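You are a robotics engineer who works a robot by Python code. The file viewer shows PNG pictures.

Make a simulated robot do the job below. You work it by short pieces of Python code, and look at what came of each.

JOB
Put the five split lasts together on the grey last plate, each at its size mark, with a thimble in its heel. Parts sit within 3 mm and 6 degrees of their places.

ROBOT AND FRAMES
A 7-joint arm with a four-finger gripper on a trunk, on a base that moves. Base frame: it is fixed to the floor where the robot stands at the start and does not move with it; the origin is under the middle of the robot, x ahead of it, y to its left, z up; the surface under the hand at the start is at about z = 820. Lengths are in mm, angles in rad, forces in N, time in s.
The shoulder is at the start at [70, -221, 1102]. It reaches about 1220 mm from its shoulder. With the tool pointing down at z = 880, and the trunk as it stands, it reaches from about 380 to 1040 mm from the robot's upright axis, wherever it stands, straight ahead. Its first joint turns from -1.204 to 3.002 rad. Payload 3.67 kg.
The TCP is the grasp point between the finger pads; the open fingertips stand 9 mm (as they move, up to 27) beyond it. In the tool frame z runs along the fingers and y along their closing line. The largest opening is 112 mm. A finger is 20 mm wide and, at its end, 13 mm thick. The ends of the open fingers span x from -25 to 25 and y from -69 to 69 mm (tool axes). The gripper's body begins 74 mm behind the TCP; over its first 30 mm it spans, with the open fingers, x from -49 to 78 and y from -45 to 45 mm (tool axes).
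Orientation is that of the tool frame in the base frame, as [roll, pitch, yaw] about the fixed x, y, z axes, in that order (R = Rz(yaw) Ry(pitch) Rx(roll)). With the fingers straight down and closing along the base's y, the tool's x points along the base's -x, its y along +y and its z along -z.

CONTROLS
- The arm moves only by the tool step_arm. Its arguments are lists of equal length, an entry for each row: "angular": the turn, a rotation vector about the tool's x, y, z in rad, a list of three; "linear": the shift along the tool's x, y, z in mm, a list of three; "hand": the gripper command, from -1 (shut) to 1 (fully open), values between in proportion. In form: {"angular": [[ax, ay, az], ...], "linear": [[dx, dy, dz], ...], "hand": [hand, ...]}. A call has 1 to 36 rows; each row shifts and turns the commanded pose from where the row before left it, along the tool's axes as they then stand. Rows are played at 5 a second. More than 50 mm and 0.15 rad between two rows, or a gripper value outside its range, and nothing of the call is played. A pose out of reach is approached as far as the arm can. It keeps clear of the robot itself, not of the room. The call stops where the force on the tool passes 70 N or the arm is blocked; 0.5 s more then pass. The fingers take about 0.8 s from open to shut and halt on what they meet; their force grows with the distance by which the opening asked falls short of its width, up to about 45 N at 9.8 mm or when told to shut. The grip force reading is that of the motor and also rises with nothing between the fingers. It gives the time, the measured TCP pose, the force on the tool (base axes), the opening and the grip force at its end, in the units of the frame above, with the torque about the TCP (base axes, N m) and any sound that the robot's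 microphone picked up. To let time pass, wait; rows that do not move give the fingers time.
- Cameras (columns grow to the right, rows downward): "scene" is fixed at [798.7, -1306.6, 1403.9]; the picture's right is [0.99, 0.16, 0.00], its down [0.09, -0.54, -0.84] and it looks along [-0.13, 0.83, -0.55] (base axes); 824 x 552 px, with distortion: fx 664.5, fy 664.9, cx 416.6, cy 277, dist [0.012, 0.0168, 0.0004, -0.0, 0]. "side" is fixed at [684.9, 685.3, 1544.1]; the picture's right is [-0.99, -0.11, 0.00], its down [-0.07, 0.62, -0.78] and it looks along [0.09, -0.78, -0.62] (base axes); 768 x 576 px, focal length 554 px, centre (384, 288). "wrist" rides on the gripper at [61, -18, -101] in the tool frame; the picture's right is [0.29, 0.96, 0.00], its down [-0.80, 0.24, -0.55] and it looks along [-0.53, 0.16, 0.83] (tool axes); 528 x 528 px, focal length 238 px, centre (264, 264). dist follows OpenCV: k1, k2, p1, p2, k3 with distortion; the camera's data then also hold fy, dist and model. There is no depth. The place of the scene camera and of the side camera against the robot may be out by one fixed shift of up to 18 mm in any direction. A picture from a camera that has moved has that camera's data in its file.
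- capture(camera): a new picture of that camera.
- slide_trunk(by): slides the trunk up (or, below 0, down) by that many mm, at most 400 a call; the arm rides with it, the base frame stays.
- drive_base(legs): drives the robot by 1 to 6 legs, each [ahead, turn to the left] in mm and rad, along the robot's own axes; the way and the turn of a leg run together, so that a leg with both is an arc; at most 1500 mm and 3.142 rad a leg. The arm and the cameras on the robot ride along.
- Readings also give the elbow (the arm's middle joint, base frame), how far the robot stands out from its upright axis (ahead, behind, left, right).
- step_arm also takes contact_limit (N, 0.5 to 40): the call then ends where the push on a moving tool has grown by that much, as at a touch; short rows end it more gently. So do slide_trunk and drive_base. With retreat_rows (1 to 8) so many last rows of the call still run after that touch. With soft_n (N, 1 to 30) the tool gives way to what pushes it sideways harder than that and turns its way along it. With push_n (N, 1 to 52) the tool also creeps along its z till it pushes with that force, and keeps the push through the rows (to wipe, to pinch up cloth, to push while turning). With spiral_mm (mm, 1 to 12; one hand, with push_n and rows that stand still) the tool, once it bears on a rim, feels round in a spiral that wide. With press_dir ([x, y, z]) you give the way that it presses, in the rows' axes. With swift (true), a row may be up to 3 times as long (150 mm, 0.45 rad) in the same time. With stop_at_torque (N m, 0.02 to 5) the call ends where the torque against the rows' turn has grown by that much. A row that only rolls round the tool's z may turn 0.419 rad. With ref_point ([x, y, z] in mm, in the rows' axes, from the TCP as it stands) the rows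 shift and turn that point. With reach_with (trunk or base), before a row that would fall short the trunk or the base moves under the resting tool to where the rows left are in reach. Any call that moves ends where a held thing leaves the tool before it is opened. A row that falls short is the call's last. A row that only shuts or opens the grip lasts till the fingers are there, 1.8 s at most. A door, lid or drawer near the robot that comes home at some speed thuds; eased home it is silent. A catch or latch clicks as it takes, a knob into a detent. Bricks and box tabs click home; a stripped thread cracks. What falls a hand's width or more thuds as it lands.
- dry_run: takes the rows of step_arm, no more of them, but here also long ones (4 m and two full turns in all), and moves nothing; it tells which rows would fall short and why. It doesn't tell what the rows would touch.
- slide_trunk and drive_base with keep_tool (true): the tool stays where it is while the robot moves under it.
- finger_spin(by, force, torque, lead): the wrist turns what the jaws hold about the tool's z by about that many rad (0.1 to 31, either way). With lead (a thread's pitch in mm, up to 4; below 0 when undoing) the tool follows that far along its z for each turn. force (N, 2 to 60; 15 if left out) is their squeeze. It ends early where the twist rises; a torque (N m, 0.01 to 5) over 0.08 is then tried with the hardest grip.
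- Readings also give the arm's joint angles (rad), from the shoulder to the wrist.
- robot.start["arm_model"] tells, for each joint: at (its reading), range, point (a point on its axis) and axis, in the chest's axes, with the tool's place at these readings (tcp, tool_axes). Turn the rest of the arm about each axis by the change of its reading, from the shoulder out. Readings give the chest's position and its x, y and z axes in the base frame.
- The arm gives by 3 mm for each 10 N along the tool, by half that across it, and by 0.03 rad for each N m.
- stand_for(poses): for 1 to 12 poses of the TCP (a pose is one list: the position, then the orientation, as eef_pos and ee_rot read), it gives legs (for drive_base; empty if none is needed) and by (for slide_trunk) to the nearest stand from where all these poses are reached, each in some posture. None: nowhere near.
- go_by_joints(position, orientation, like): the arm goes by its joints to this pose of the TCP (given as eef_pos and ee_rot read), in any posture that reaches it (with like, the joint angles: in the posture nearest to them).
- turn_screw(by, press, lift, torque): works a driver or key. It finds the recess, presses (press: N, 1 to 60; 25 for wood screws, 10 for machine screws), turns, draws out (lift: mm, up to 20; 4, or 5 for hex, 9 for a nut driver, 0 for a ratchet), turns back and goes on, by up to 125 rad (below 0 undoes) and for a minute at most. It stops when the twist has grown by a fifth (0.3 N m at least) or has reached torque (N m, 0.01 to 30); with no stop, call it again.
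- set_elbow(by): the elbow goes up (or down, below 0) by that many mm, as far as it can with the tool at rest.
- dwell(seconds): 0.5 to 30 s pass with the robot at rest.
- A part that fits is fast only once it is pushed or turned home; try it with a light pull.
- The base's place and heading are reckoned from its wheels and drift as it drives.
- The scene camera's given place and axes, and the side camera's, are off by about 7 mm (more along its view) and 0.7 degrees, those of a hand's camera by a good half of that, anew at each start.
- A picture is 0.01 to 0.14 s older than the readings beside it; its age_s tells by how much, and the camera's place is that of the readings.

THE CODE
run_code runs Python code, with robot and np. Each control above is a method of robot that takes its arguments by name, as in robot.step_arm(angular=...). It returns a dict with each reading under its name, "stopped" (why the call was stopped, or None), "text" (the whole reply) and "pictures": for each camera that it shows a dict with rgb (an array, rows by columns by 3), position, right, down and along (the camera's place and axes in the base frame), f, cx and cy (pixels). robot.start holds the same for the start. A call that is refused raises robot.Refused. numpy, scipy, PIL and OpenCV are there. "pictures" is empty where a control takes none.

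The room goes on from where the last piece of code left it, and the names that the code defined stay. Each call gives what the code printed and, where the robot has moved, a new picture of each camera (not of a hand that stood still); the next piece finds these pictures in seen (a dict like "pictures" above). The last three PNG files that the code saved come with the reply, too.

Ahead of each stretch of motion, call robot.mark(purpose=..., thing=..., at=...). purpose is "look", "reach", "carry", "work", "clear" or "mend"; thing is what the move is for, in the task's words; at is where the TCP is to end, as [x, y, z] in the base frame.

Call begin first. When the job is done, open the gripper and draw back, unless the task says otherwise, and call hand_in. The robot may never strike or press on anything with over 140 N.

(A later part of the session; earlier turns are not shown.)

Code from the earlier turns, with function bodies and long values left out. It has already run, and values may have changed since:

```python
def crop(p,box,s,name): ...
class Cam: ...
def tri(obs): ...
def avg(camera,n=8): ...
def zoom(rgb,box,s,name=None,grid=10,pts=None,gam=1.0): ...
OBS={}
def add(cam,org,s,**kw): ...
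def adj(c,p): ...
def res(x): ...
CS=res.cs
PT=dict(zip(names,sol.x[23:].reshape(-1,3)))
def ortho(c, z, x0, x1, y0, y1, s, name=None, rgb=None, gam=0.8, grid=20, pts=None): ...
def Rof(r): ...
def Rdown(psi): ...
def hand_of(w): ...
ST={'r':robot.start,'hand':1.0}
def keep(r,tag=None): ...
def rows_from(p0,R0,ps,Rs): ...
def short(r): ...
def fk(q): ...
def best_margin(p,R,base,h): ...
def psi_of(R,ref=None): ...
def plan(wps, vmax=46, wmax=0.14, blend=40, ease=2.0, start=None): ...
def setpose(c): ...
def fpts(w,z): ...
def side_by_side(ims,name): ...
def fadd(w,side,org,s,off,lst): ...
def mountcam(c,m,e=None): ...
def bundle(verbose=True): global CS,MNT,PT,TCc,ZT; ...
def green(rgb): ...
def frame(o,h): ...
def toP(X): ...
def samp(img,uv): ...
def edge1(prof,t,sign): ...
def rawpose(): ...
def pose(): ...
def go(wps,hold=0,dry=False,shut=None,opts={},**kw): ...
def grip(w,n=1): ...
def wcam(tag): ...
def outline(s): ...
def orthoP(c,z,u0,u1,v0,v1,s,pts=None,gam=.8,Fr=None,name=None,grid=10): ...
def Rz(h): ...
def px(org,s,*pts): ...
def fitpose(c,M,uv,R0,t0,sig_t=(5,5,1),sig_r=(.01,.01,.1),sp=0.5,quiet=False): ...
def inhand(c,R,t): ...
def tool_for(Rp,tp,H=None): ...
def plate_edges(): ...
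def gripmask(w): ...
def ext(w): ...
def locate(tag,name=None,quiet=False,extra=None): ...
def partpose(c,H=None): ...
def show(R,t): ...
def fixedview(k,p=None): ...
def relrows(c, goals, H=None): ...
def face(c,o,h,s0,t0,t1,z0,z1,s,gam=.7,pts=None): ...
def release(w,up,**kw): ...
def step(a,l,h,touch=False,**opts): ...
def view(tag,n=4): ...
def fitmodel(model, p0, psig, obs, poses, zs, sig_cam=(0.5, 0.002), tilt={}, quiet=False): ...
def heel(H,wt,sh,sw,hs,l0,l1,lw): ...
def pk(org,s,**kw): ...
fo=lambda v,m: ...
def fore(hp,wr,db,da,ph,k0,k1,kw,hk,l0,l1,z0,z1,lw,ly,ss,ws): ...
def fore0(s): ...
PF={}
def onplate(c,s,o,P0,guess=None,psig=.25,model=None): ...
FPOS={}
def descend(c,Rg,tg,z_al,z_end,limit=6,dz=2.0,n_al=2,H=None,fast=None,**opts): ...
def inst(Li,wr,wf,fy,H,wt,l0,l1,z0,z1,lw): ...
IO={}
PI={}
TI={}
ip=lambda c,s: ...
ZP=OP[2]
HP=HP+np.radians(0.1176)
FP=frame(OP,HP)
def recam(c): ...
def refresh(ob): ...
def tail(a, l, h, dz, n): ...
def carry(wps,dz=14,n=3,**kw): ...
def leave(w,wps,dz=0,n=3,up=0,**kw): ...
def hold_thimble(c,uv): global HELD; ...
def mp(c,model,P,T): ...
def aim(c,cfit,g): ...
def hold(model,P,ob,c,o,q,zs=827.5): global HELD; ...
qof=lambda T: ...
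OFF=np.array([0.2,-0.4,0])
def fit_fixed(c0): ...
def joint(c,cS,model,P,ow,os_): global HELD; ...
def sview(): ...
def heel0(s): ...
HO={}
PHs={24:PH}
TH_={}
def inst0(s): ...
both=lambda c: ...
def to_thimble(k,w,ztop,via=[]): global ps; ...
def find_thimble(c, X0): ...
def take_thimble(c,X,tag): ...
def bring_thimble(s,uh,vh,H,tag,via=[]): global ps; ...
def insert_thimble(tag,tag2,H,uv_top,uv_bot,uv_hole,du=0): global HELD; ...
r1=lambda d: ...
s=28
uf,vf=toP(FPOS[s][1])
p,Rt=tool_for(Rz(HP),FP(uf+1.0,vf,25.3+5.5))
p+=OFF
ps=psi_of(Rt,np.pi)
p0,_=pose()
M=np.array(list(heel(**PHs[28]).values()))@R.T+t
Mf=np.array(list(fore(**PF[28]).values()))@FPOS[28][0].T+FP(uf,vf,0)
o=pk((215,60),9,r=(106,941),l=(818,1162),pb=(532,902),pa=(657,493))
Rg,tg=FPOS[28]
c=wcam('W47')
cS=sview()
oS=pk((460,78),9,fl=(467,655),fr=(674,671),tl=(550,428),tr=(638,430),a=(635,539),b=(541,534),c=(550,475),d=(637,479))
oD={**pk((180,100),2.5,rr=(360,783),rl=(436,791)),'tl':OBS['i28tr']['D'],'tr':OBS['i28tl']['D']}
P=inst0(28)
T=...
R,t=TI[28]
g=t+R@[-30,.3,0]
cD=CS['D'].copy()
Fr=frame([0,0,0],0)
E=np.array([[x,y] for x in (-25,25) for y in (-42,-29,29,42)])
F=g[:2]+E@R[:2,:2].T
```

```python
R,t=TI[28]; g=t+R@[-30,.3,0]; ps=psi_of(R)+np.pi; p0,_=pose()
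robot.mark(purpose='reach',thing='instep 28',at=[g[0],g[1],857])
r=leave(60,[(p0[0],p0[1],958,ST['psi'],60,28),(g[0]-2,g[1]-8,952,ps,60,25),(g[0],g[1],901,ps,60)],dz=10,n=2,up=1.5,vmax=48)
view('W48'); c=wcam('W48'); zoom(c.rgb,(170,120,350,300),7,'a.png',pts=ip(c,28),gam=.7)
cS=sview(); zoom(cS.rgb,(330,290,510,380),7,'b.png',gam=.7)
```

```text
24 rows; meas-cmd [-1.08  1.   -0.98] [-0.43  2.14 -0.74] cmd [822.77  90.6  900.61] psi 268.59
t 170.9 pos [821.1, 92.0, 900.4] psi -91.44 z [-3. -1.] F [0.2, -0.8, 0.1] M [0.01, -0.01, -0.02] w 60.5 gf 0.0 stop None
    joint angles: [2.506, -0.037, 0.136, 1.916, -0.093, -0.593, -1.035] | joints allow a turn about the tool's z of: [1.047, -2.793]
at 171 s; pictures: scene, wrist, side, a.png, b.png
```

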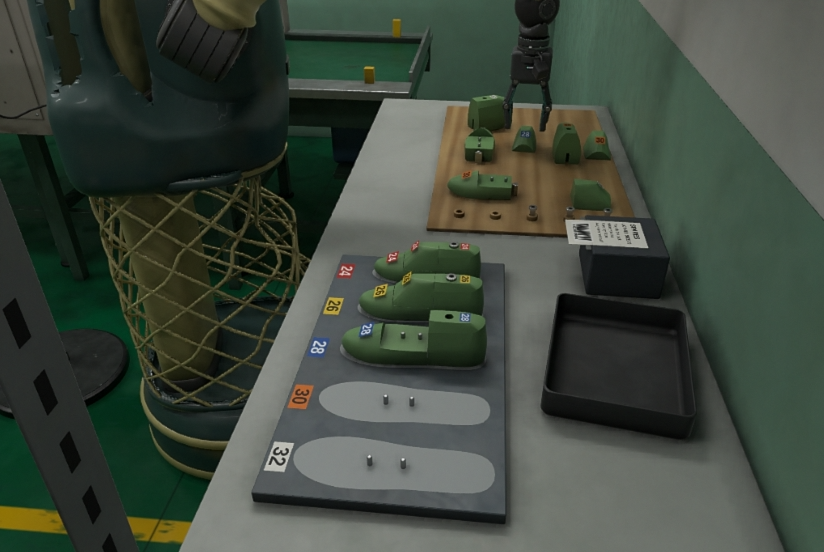

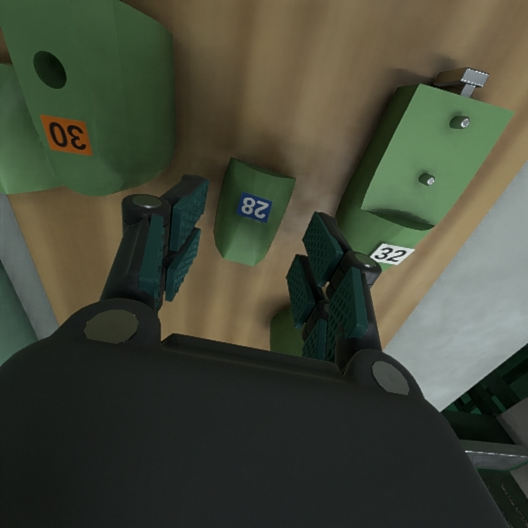

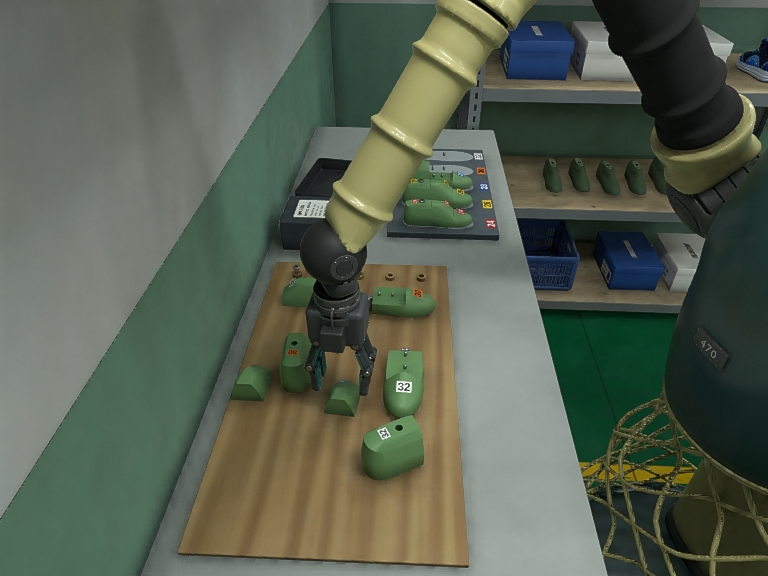

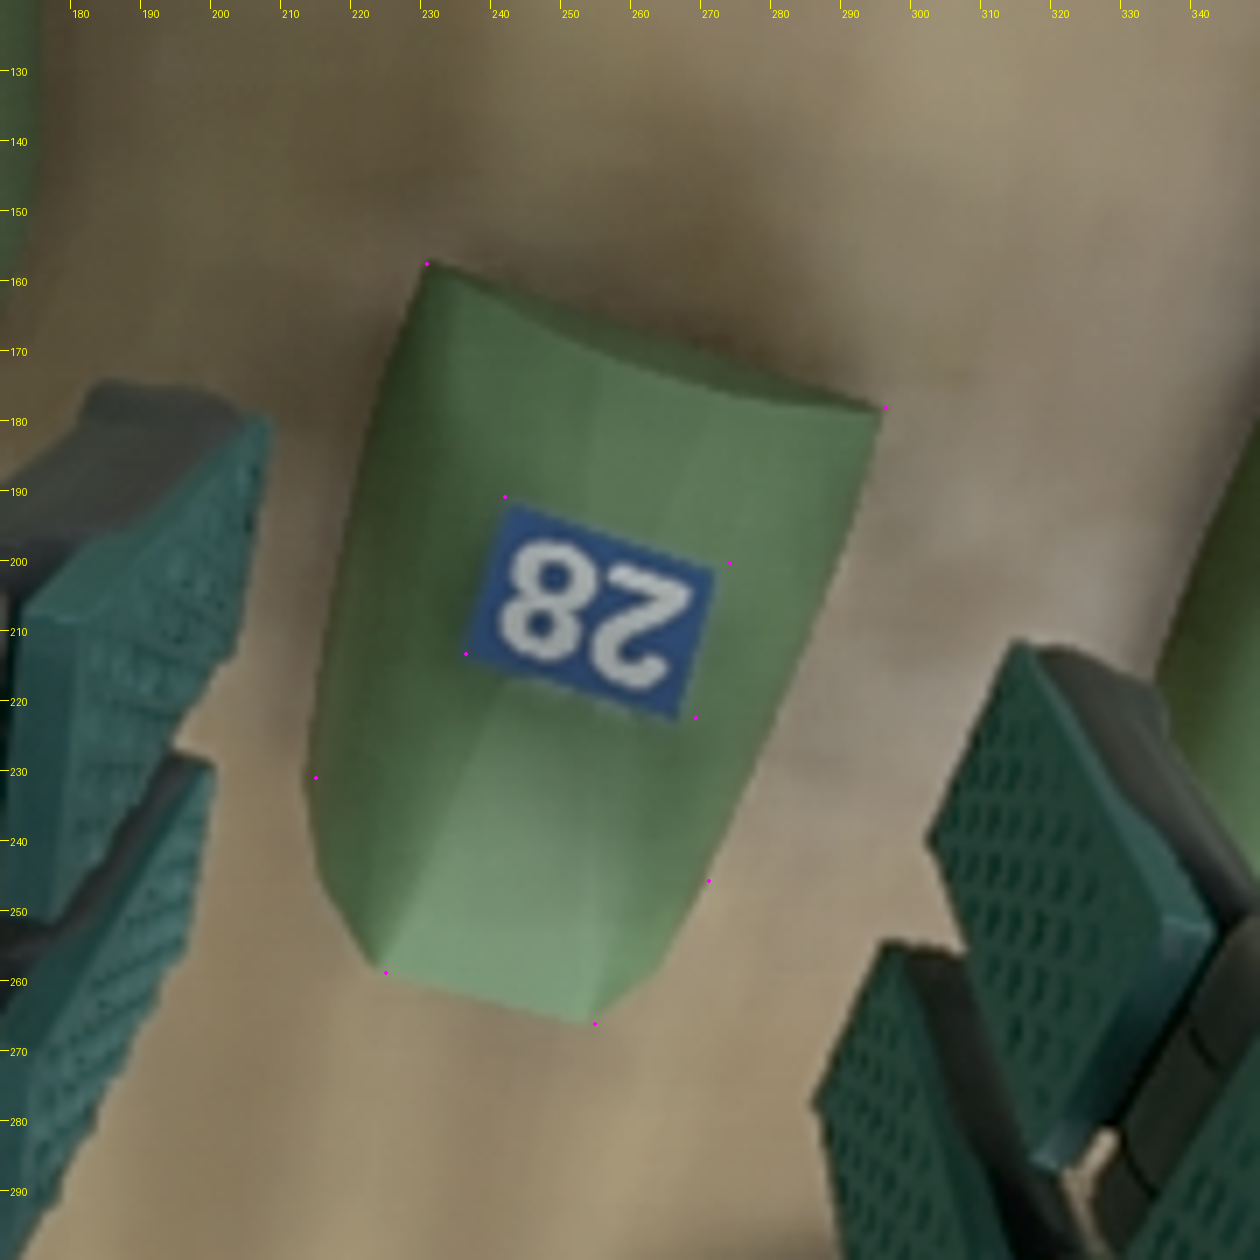

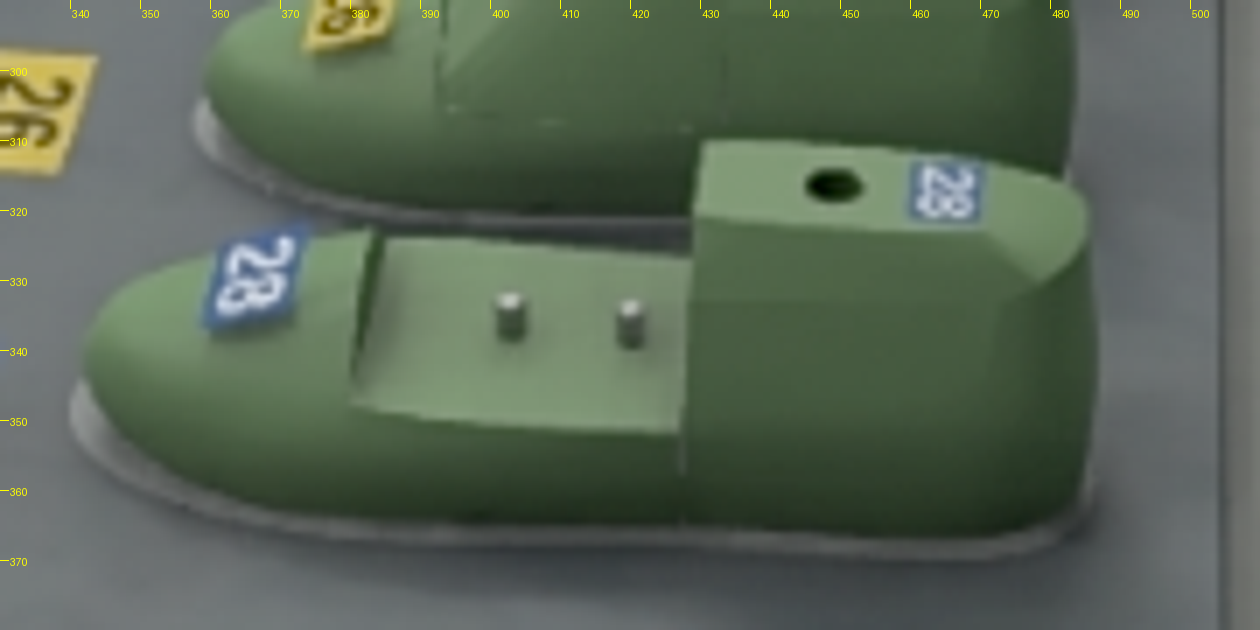

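```python
hole28=pk((330,290),7,h=(834,185))['h']
o=pk((170,120),7,fr=(428,258),fl=(884,410),tr=(379,970),tl=(589,1023),a=(509,500),b=(717,568),c=(678,722),d=(464,657))
IO[28].append((c,'a',o))
PI[28],T,cs=fitmodel(inst,PI[28],dict(Li=1,wr=.5,wf=.5,fy=.5,H=.7,wt=.5),IO[28],dict(a=qof(TI[28])),827.5,tilt=dict(a=(.5,.001))); TI[28]=T['a']
R,t=TI[28]; g=aim(c,cs[-1],t+R@[-30,.3,0]); ps=psi_of(R)+np.pi
side_by_side([zoom(c.rgb,(330,55,528,280),4,gam=.8),zoom(c.rgb,(0,0,190,210),4,gam=.8)],'b.png')
r=go([(g[0],g[1],888,ps,60,5),(g[0],g[1],857,ps,60)],vmax=10,ease=1,shut=44.5,opts=dict(contact_limit=6))
view('W49'); c=wcam('W49'); zoom(c.rgb,(170,130,350,330),7,'a.png',pts=ip(c,28),gam=.6)
```

```text
{'Li': 58.83, 'wr': 24.33, 'wf': 24.36, 'fy': 0.82, 'H': 37.21, 'wt': 10.95, 'l0': 46.31, 'l1': 34.81, 'z0': 27.41, 'z1': 37.84, 'lw': 10.12}
a [824.45 120.14 827.67] heading 88.16 tilt [0.01 0.  ]
  view 0 shift [ 0.04 -0.09 -0.26] max res 0.8 {}
  view 1 shift [ 0.05  0.17 -0.13] max res 0.3 {}
  view 2 shift [ 0.21 -0.    0.16] max res 0.1 {}
  view 3 shift [ 0.08 -0.09 -0.02] max res 0.1 {}
  view 4 shift [-0.51  0.02  0.06] max res 0.6 {}
7 rows; meas-cmd [ 0.08 -0.93 -0.91] [ 0.89  0.71 -1.79] cmd [823.72  89.77 856.64] psi 268.11
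t 173.6 pos [823.6, 90.1, 856.1] psi -91.90 z [-1.  1.] F [0.2, 0.2, 1.1] M [-0.01, 0.02, -0.02] w 50.4 gf 24.1 stop None
    joint angles: [2.436, -0.042, 0.127, 1.913, -0.099, -0.527, -1.025] | joints allow a turn about the tool's z of: [1.222, -2.793]
at 174 s; pictures: scene, wrist, side, b.png, a.png
```

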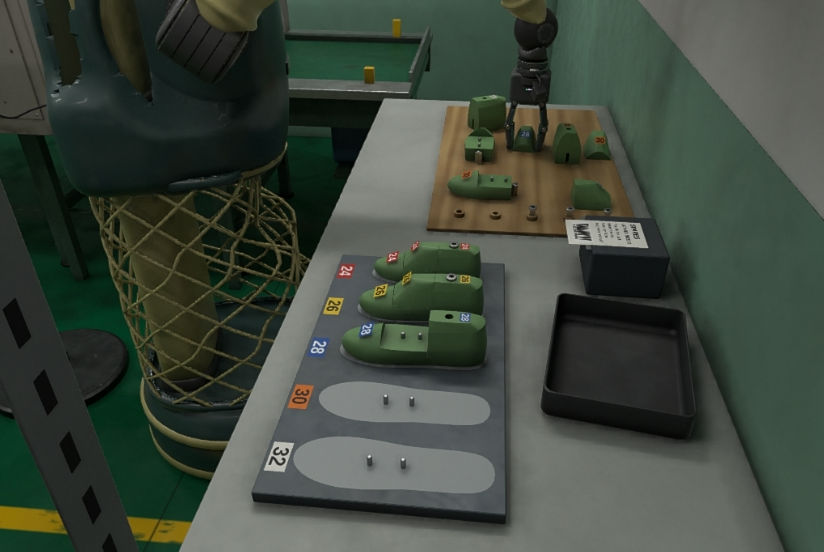

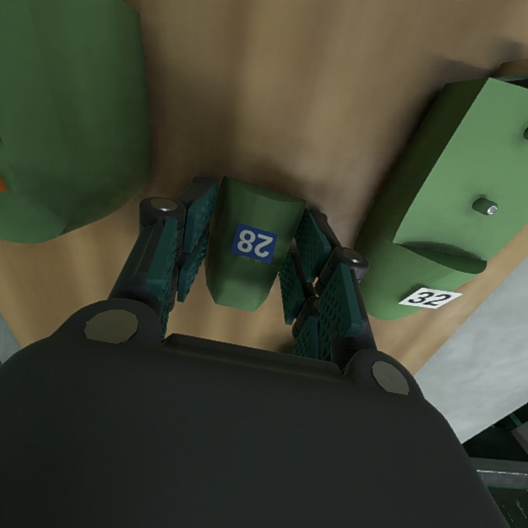

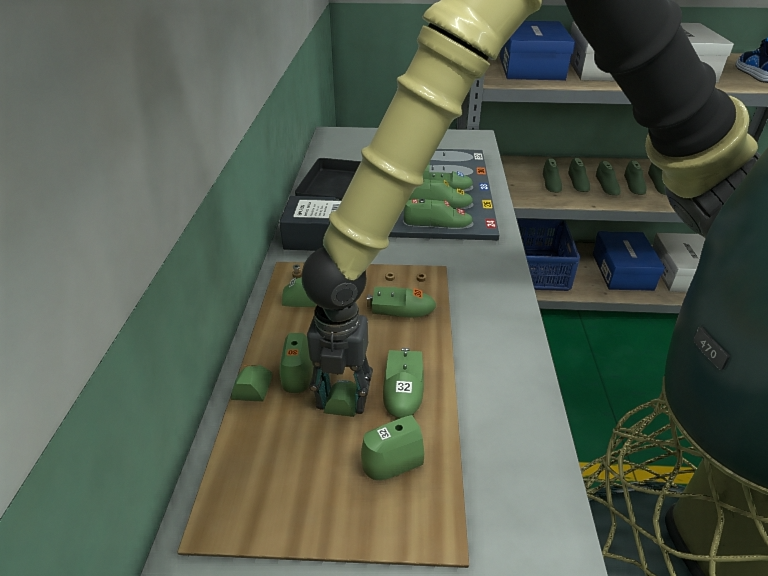

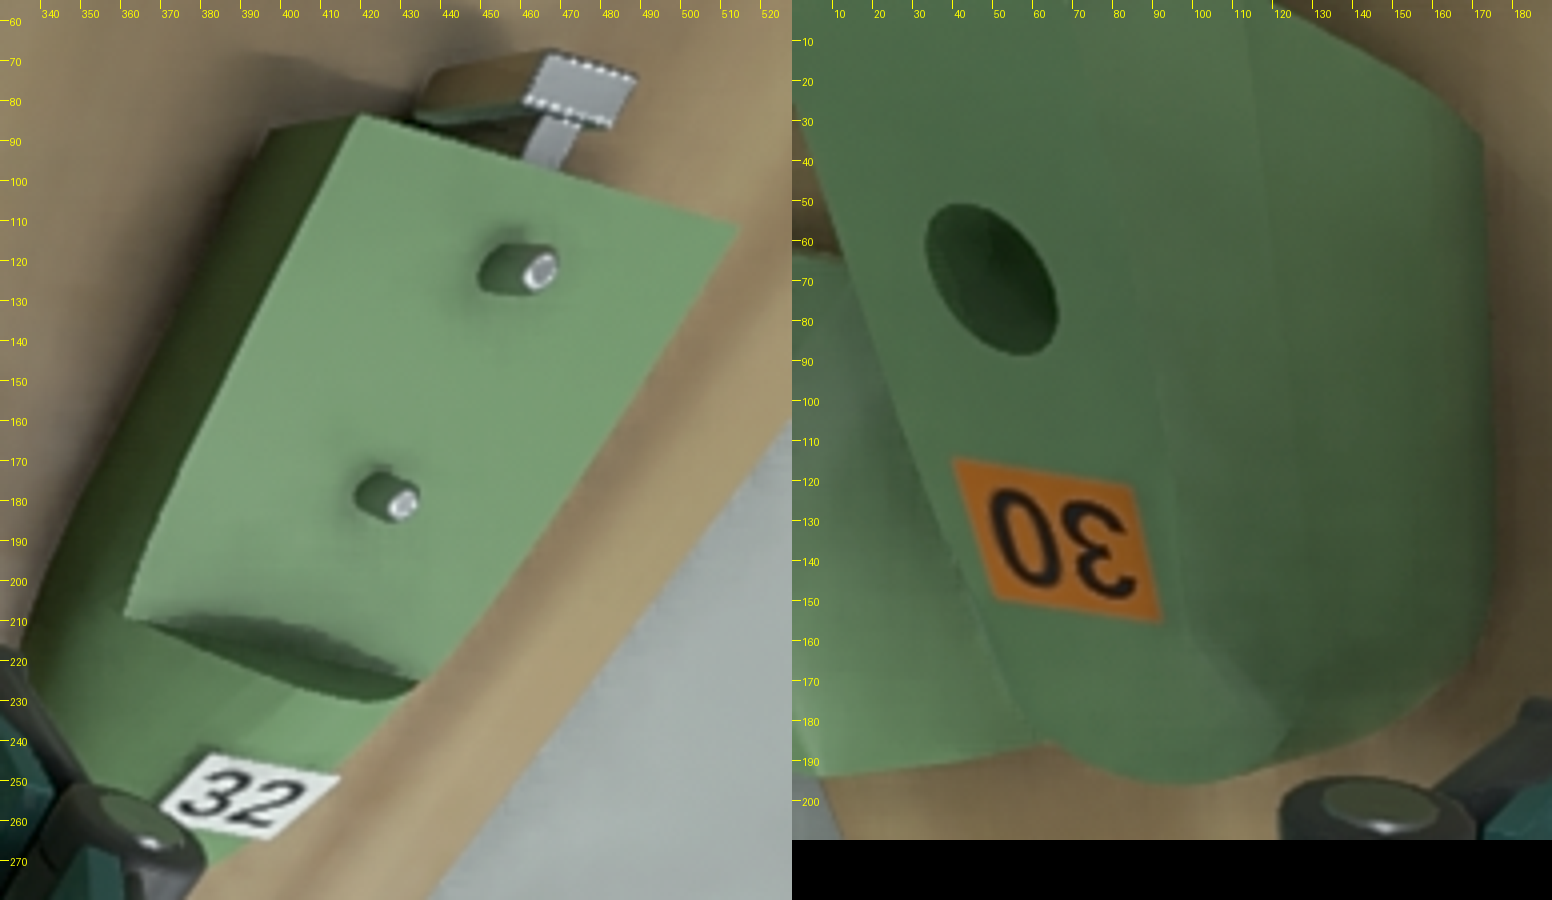

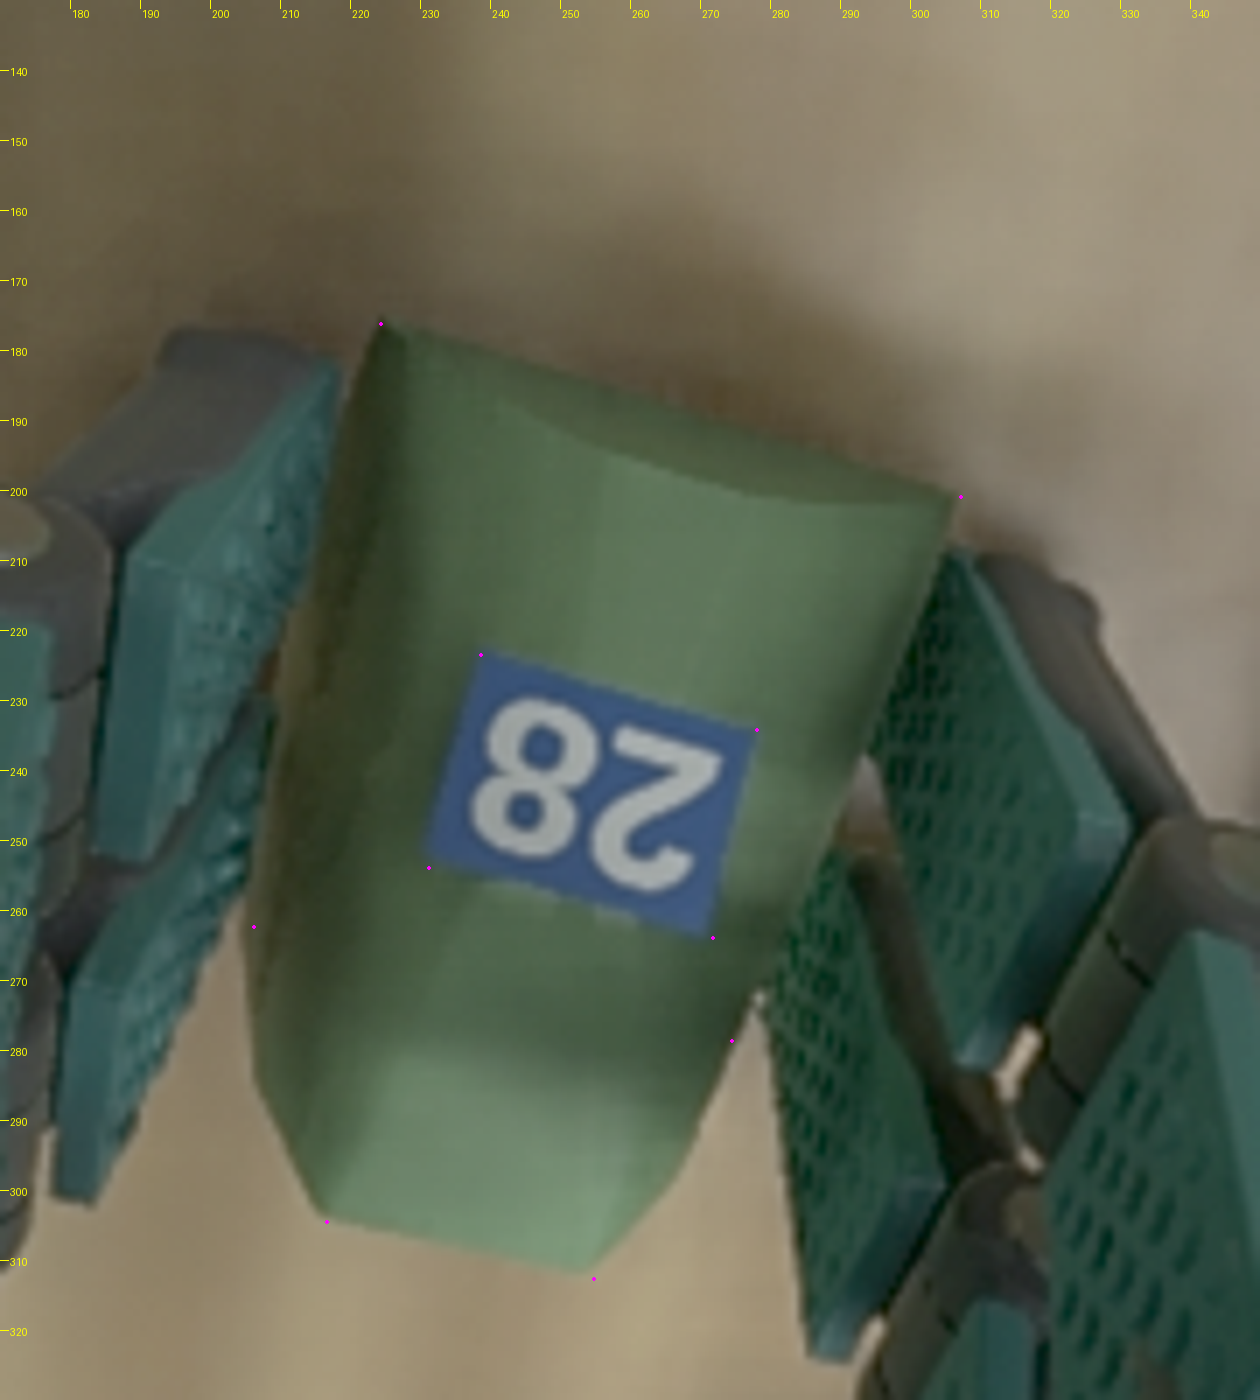

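```python
of32_W48=pk((330,55),4,l=(358,113),r=(741,229),pb=(540,270),pa=(402,505),k1l=(548,52),k1r=(638,77),k0l=(523,103),k0r=(611,129),d=(341,776),c=(211,751),a=(270,840))
oh30_W48=pk((0,0),4,h=(200,279),a=(159,457),b=(340,488),c=(372,624),d=(204,598))
o=pk((170,130),7,fr=(381,316),fl=(958,494),tr=(324,1217),tl=(589,1273),a=(480,647),b=(757,730),c=(708,936),d=(422,865))
PI[28]=hold(inst,PI[28],IO[28],c,o,qof(TI[28]))
s=28; uf,vf=toP(FPOS[s][1]); p,Rt=tool_for(Rz(HP),FP(uf-3,vf-.2,25.3+22.5)); p+=OFF; ps=psi_of(Rt,np.pi); p0,_=pose(); print(p,np.degrees(ps),uf,vf)
robot.mark(purpose='carry',thing='instep 28',at=[p[0]+3,p[1],p[2]-22])
r=carry([(p0[0],p0[1],p0[2]+14,ST['psi'],44.5,3),(p0[0],p0[1],952,ST['psi'],44.5,25),(p[0]-6,p[1]+4,952,ps,44.5,18),(p[0],p[1],p[2],ps,44.5)],dz=8,n=3,vmax=46)
view('W50'); c=locate('W50'); R,t=partpose(c); show(R,t); cS=sview()
M=np.array(list(inst(**PI[28]).values()))@R.T+t; Mf=np.array(list(fore(**PF[28]).values()))@FPOS[28][0].T+FP(uf,vf,0)
zoom(c.rgb,(180,40,360,340),4,'a.png',pts=c.proj(np.vstack([M,Mf])),gam=.7)
zoom(cS.rgb,(350,275,470,365),10,'b.png',pts=cS.proj(np.vstack([M,Mf])),gam=.7)
```

```text
{'Li': 58.8, 'wr': 24.3, 'wf': 24.3, 'fy': 0.8, 'H': 37.3, 'wt': 10.9, 'l0': 46.3, 'l1': 34.5, 'z0': 27.5, 'z1': 37.7, 'lw': 10.2}
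held [-30.54  -0.13  28.72] [0.01 0.25 0.26] z 827.4 res 0.5
[ 686.13 -654.36  911.55] 183.47329386215495 31.209396378358967 0.6714010637573322
24 rows; meas-cmd [ 0.39 -0.22  0.7 ] [-0.78 -1.5   4.56] cmd [ 686.29 -654.45  911.83] psi 183.58
t 178.9 pos [686.4, -654.4, 911.8] psi -176.30 z [ 1. -1.] F [-0.6, 0.6, -0.5] M [0.0, -0.01, -0.01] w 50.4 gf 24.2 stop None
    joint angles: [2.738, 0.518, -1.068, 1.874, 0.213, -0.642, -1.07] | joints allow a turn about the tool's z of: [4.887, -2.269]
locate W50 n 154 shift [-0.07  0.52 -0.67] rot [-0.13 -3.69  2.69] mad 0.15
part at plate uv [28.73  0.49] z 47.85 rot deg [-0.07 -0.02  0.34]
at 179 s; pictures: scene, wrist, side, a.png, b.png
```

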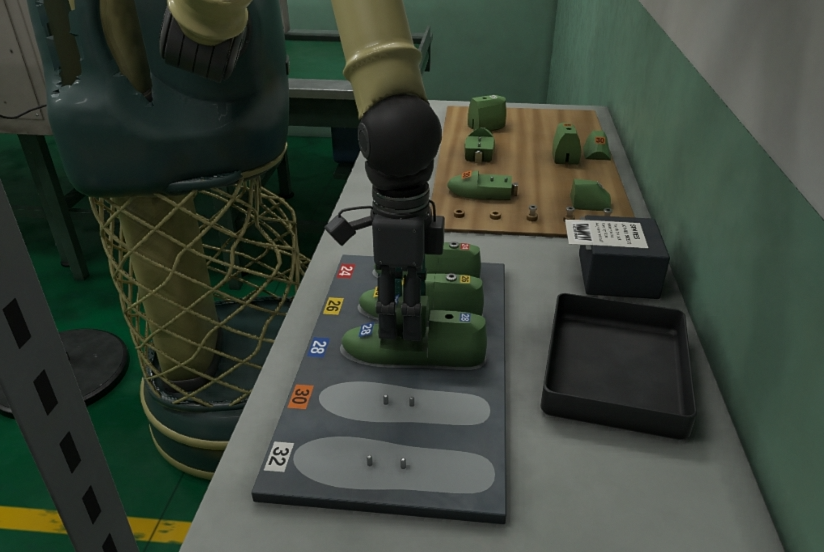

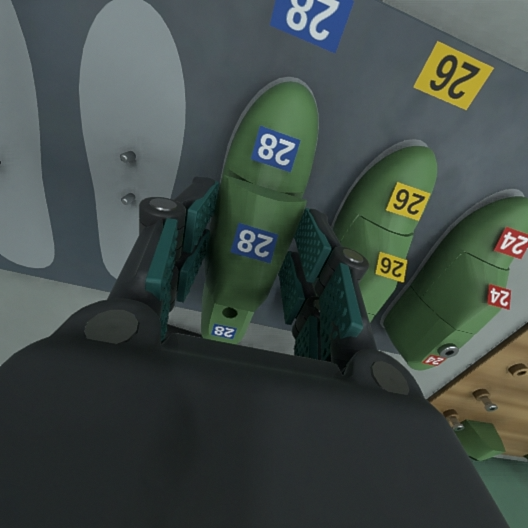

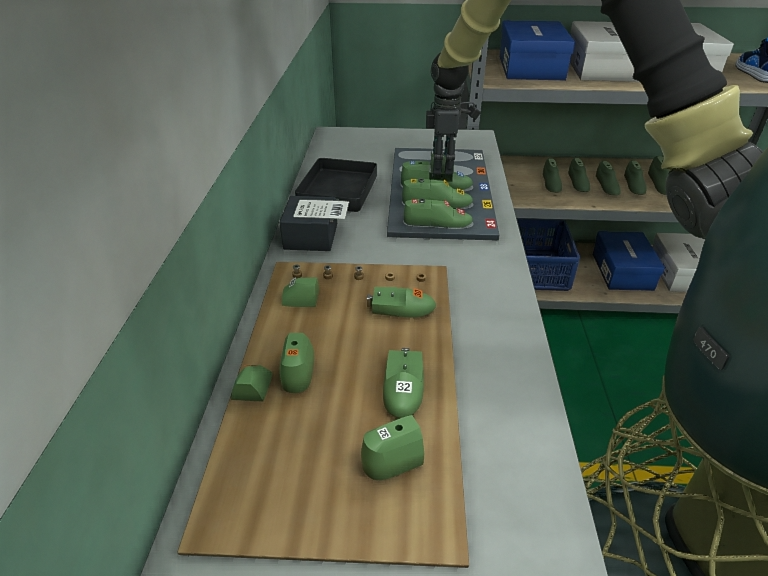

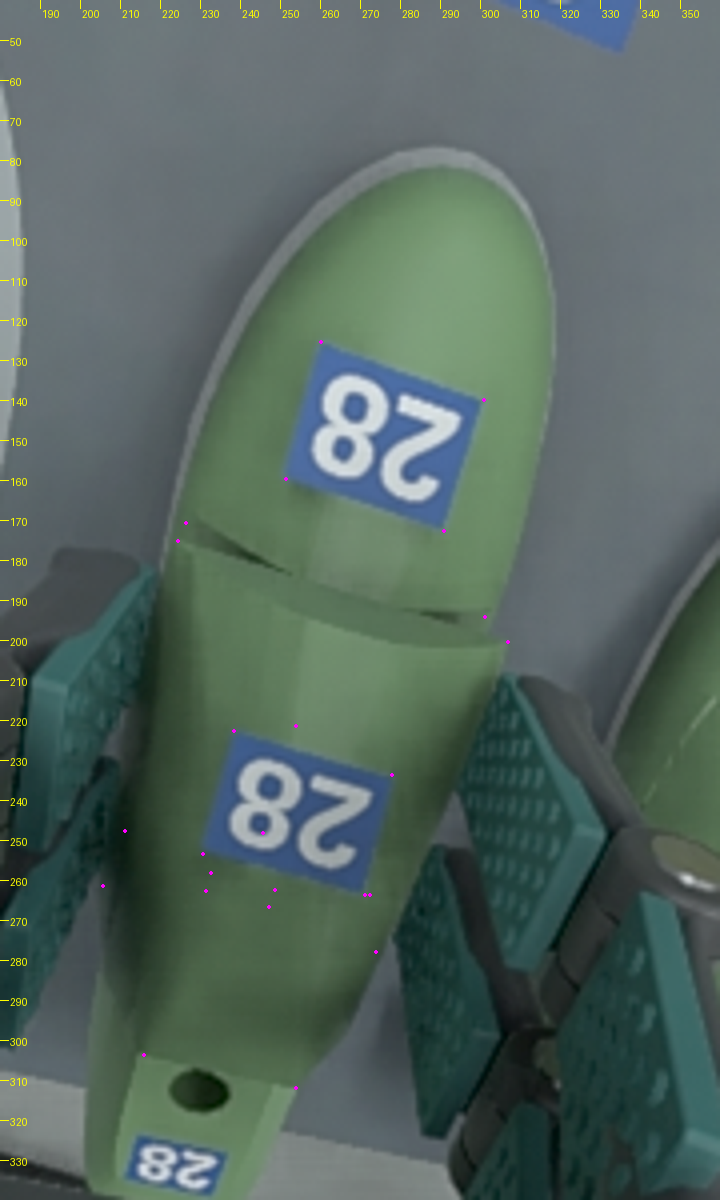

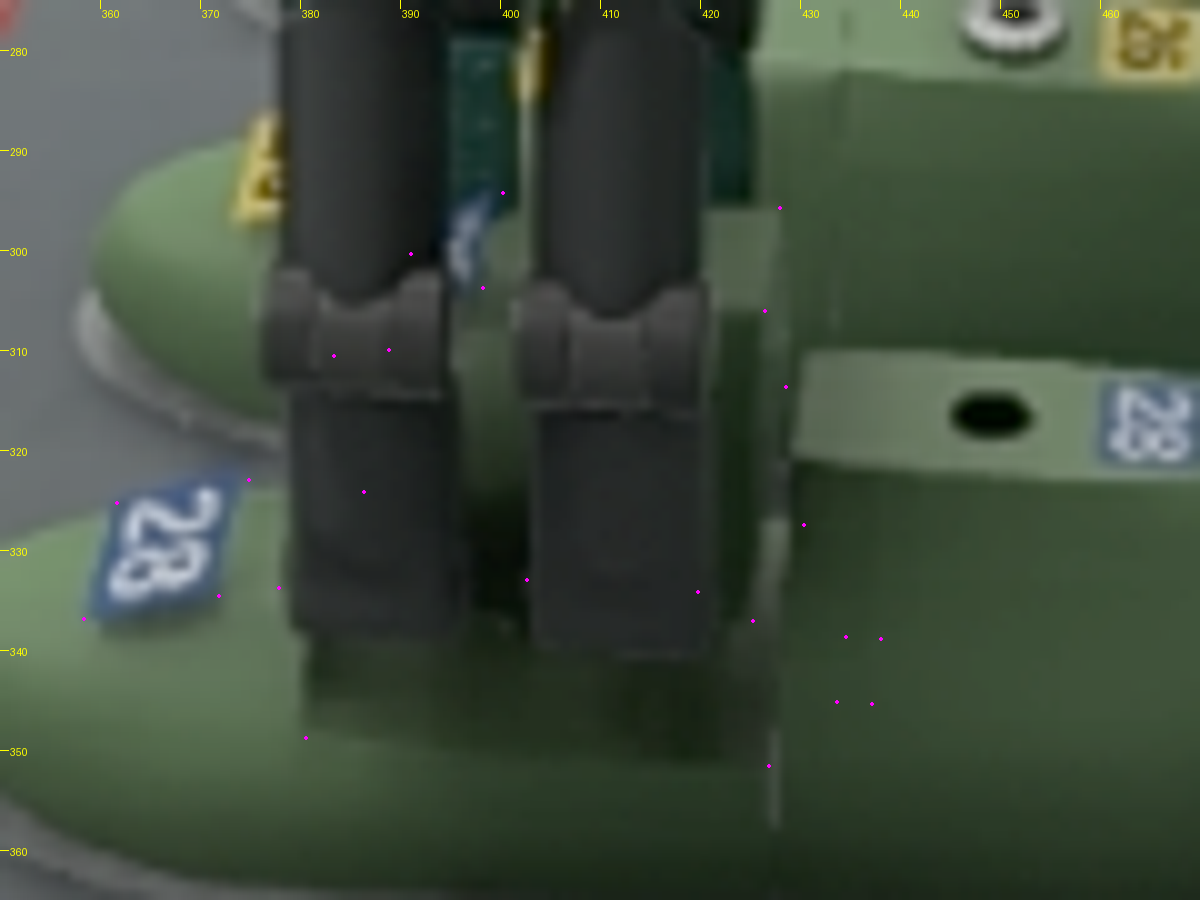

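```python
r=descend(c,Rz(HP),FP(uf+0.5,vf-.1,25.3),20,-3,n_al=3,fast=(14,8,3))
view('W51'); c=locate('W51'); R,t=partpose(c); show(R,t); cS=sview()
side_by_side([zoom(c.rgb,(180,100,340,345),3.5,gam=.7),zoom(cS.rgb,(350,285,470,375),8,gam=.7)],'a.png')
```

```text
correction [ 2.97  0.25 -2.55] [ 0.06  0.03 -0.34]
14 rows; meas-cmd [ 0.5  -1.29  2.7 ] [ 1.08 -1.27  1.8 ] cmd [ 689.65 -655.35  888.99] psi 183.31
t 182.3 pos [689.8, -654.8, 889.6] psi -176.64 z [1. 2.] F [-0.7, 2.0, 2.3] M [0.05, 0.06, 0.03] w 50.4 gf 24.2 stop stopped in row 14: the force on the tool changed by as much as was asked; the commanded pose now lies on the row's line, as far along as the tool got
    joint angles: [2.714, 0.548, -1.049, 1.868, 0.215, -0.614, -1.059] | joints allow a turn about the tool's z of: [4.712, -2.269] | stopped in row 14: the force on the tool changed by as much as was asked; the commanded pose now lies on the row's line, as far along as the tool got
height over seat by readings -0.7
locate W51 n 114 shift [-0.25  1.04  0.49] rot [ 0.76 -3.76 -0.34] mad 0.15
part at plate uv [31.68 -0.11] z 25.74 rot deg [ 0.11 -0.05 -0.16]
at 182 s; pictures: scene, wrist, side, a.png
```

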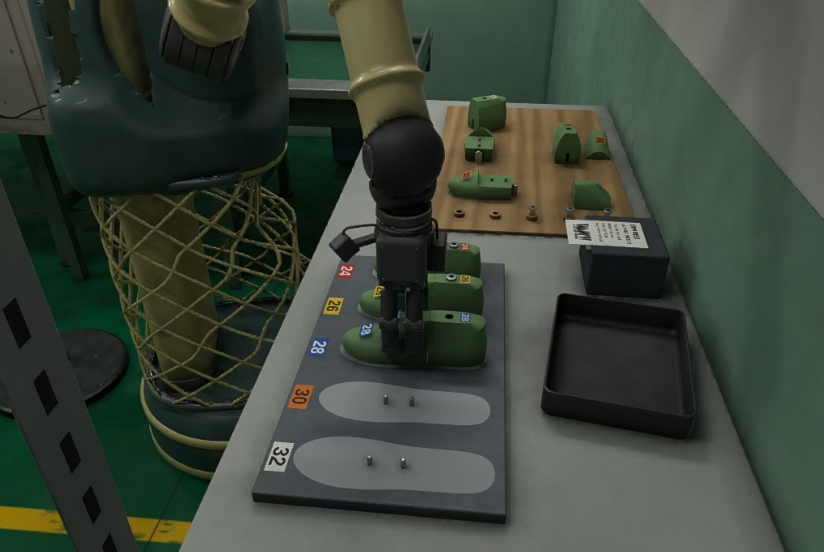

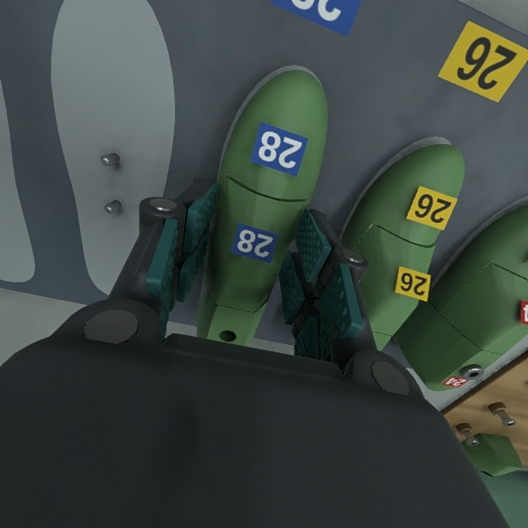

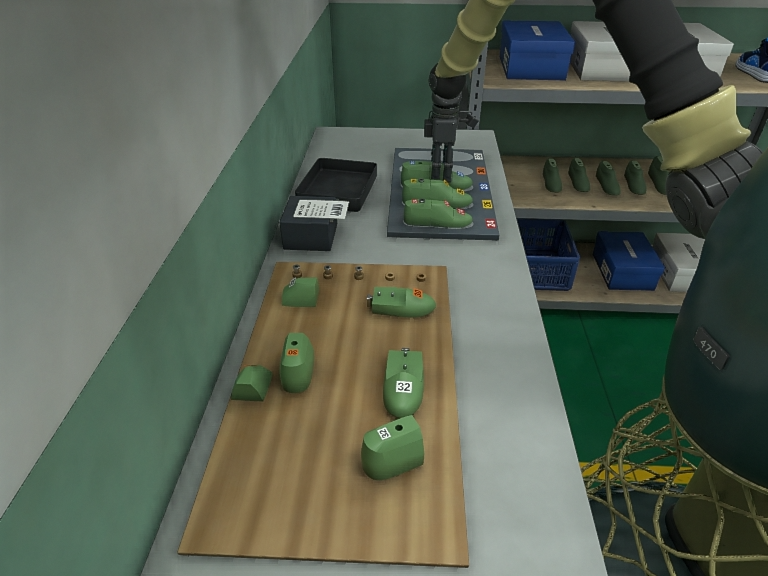

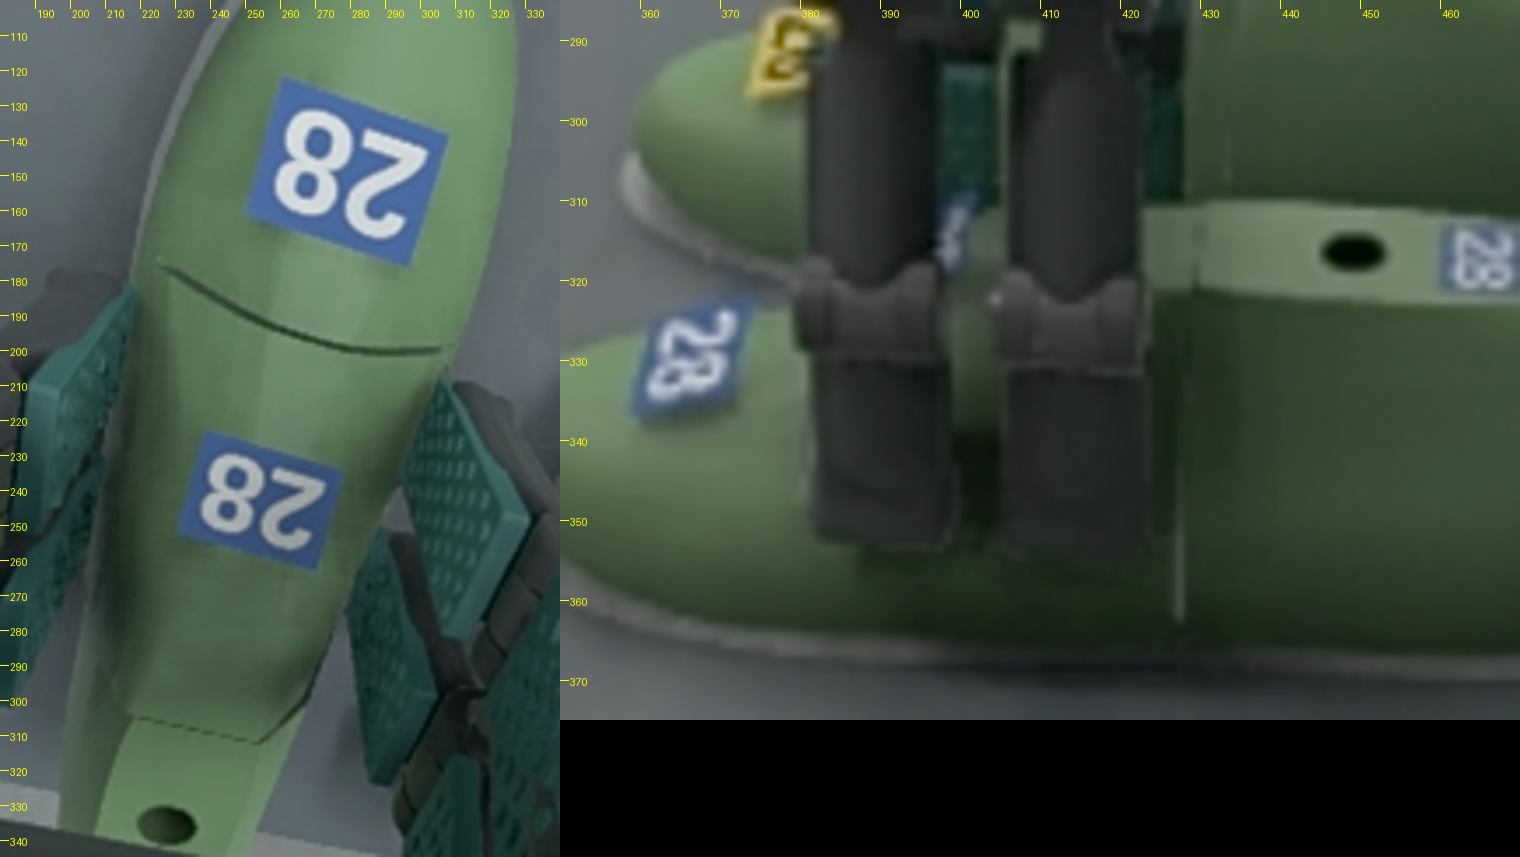

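```python
r=to_thimble('t3',62,950)
view('W52'); c=wcam('W52'); X=find_thimble(c,PT['t3']); print(X,X-PT['t3'])
zoom(c.rgb,(200,150,320,270),8,'a.png',pts=c.proj(X),gam=.7)
cS=sview(); zoom(cS.rgb,(330,290,510,380),7,'b.png',gam=.7)
```

```text
17 rows; meas-cmd [-0.07  1.97 -1.01] [ 0.8  -0.85 -1.18] cmd [ 860.49 -240.43  885.6 ] psi 183.19
t 186.2 pos [860.5, -238.8, 884.1] psi -176.76 z [1. 1.] F [0.4, 0.1, -0.9] M [-0.01, 0.07, -0.01] w 27.5 gf 0.0 stop None
    joint angles: [2.45, 0.026, -0.496, 1.96, 0.522, -0.609, -0.602] | joints allow a turn about the tool's z of: [4.014, -3.84]
[ 845.54 -241.86  851.12] [0.  0.2 0. ]
at 186 s; pictures: scene, wrist, side, a.png, b.png
```

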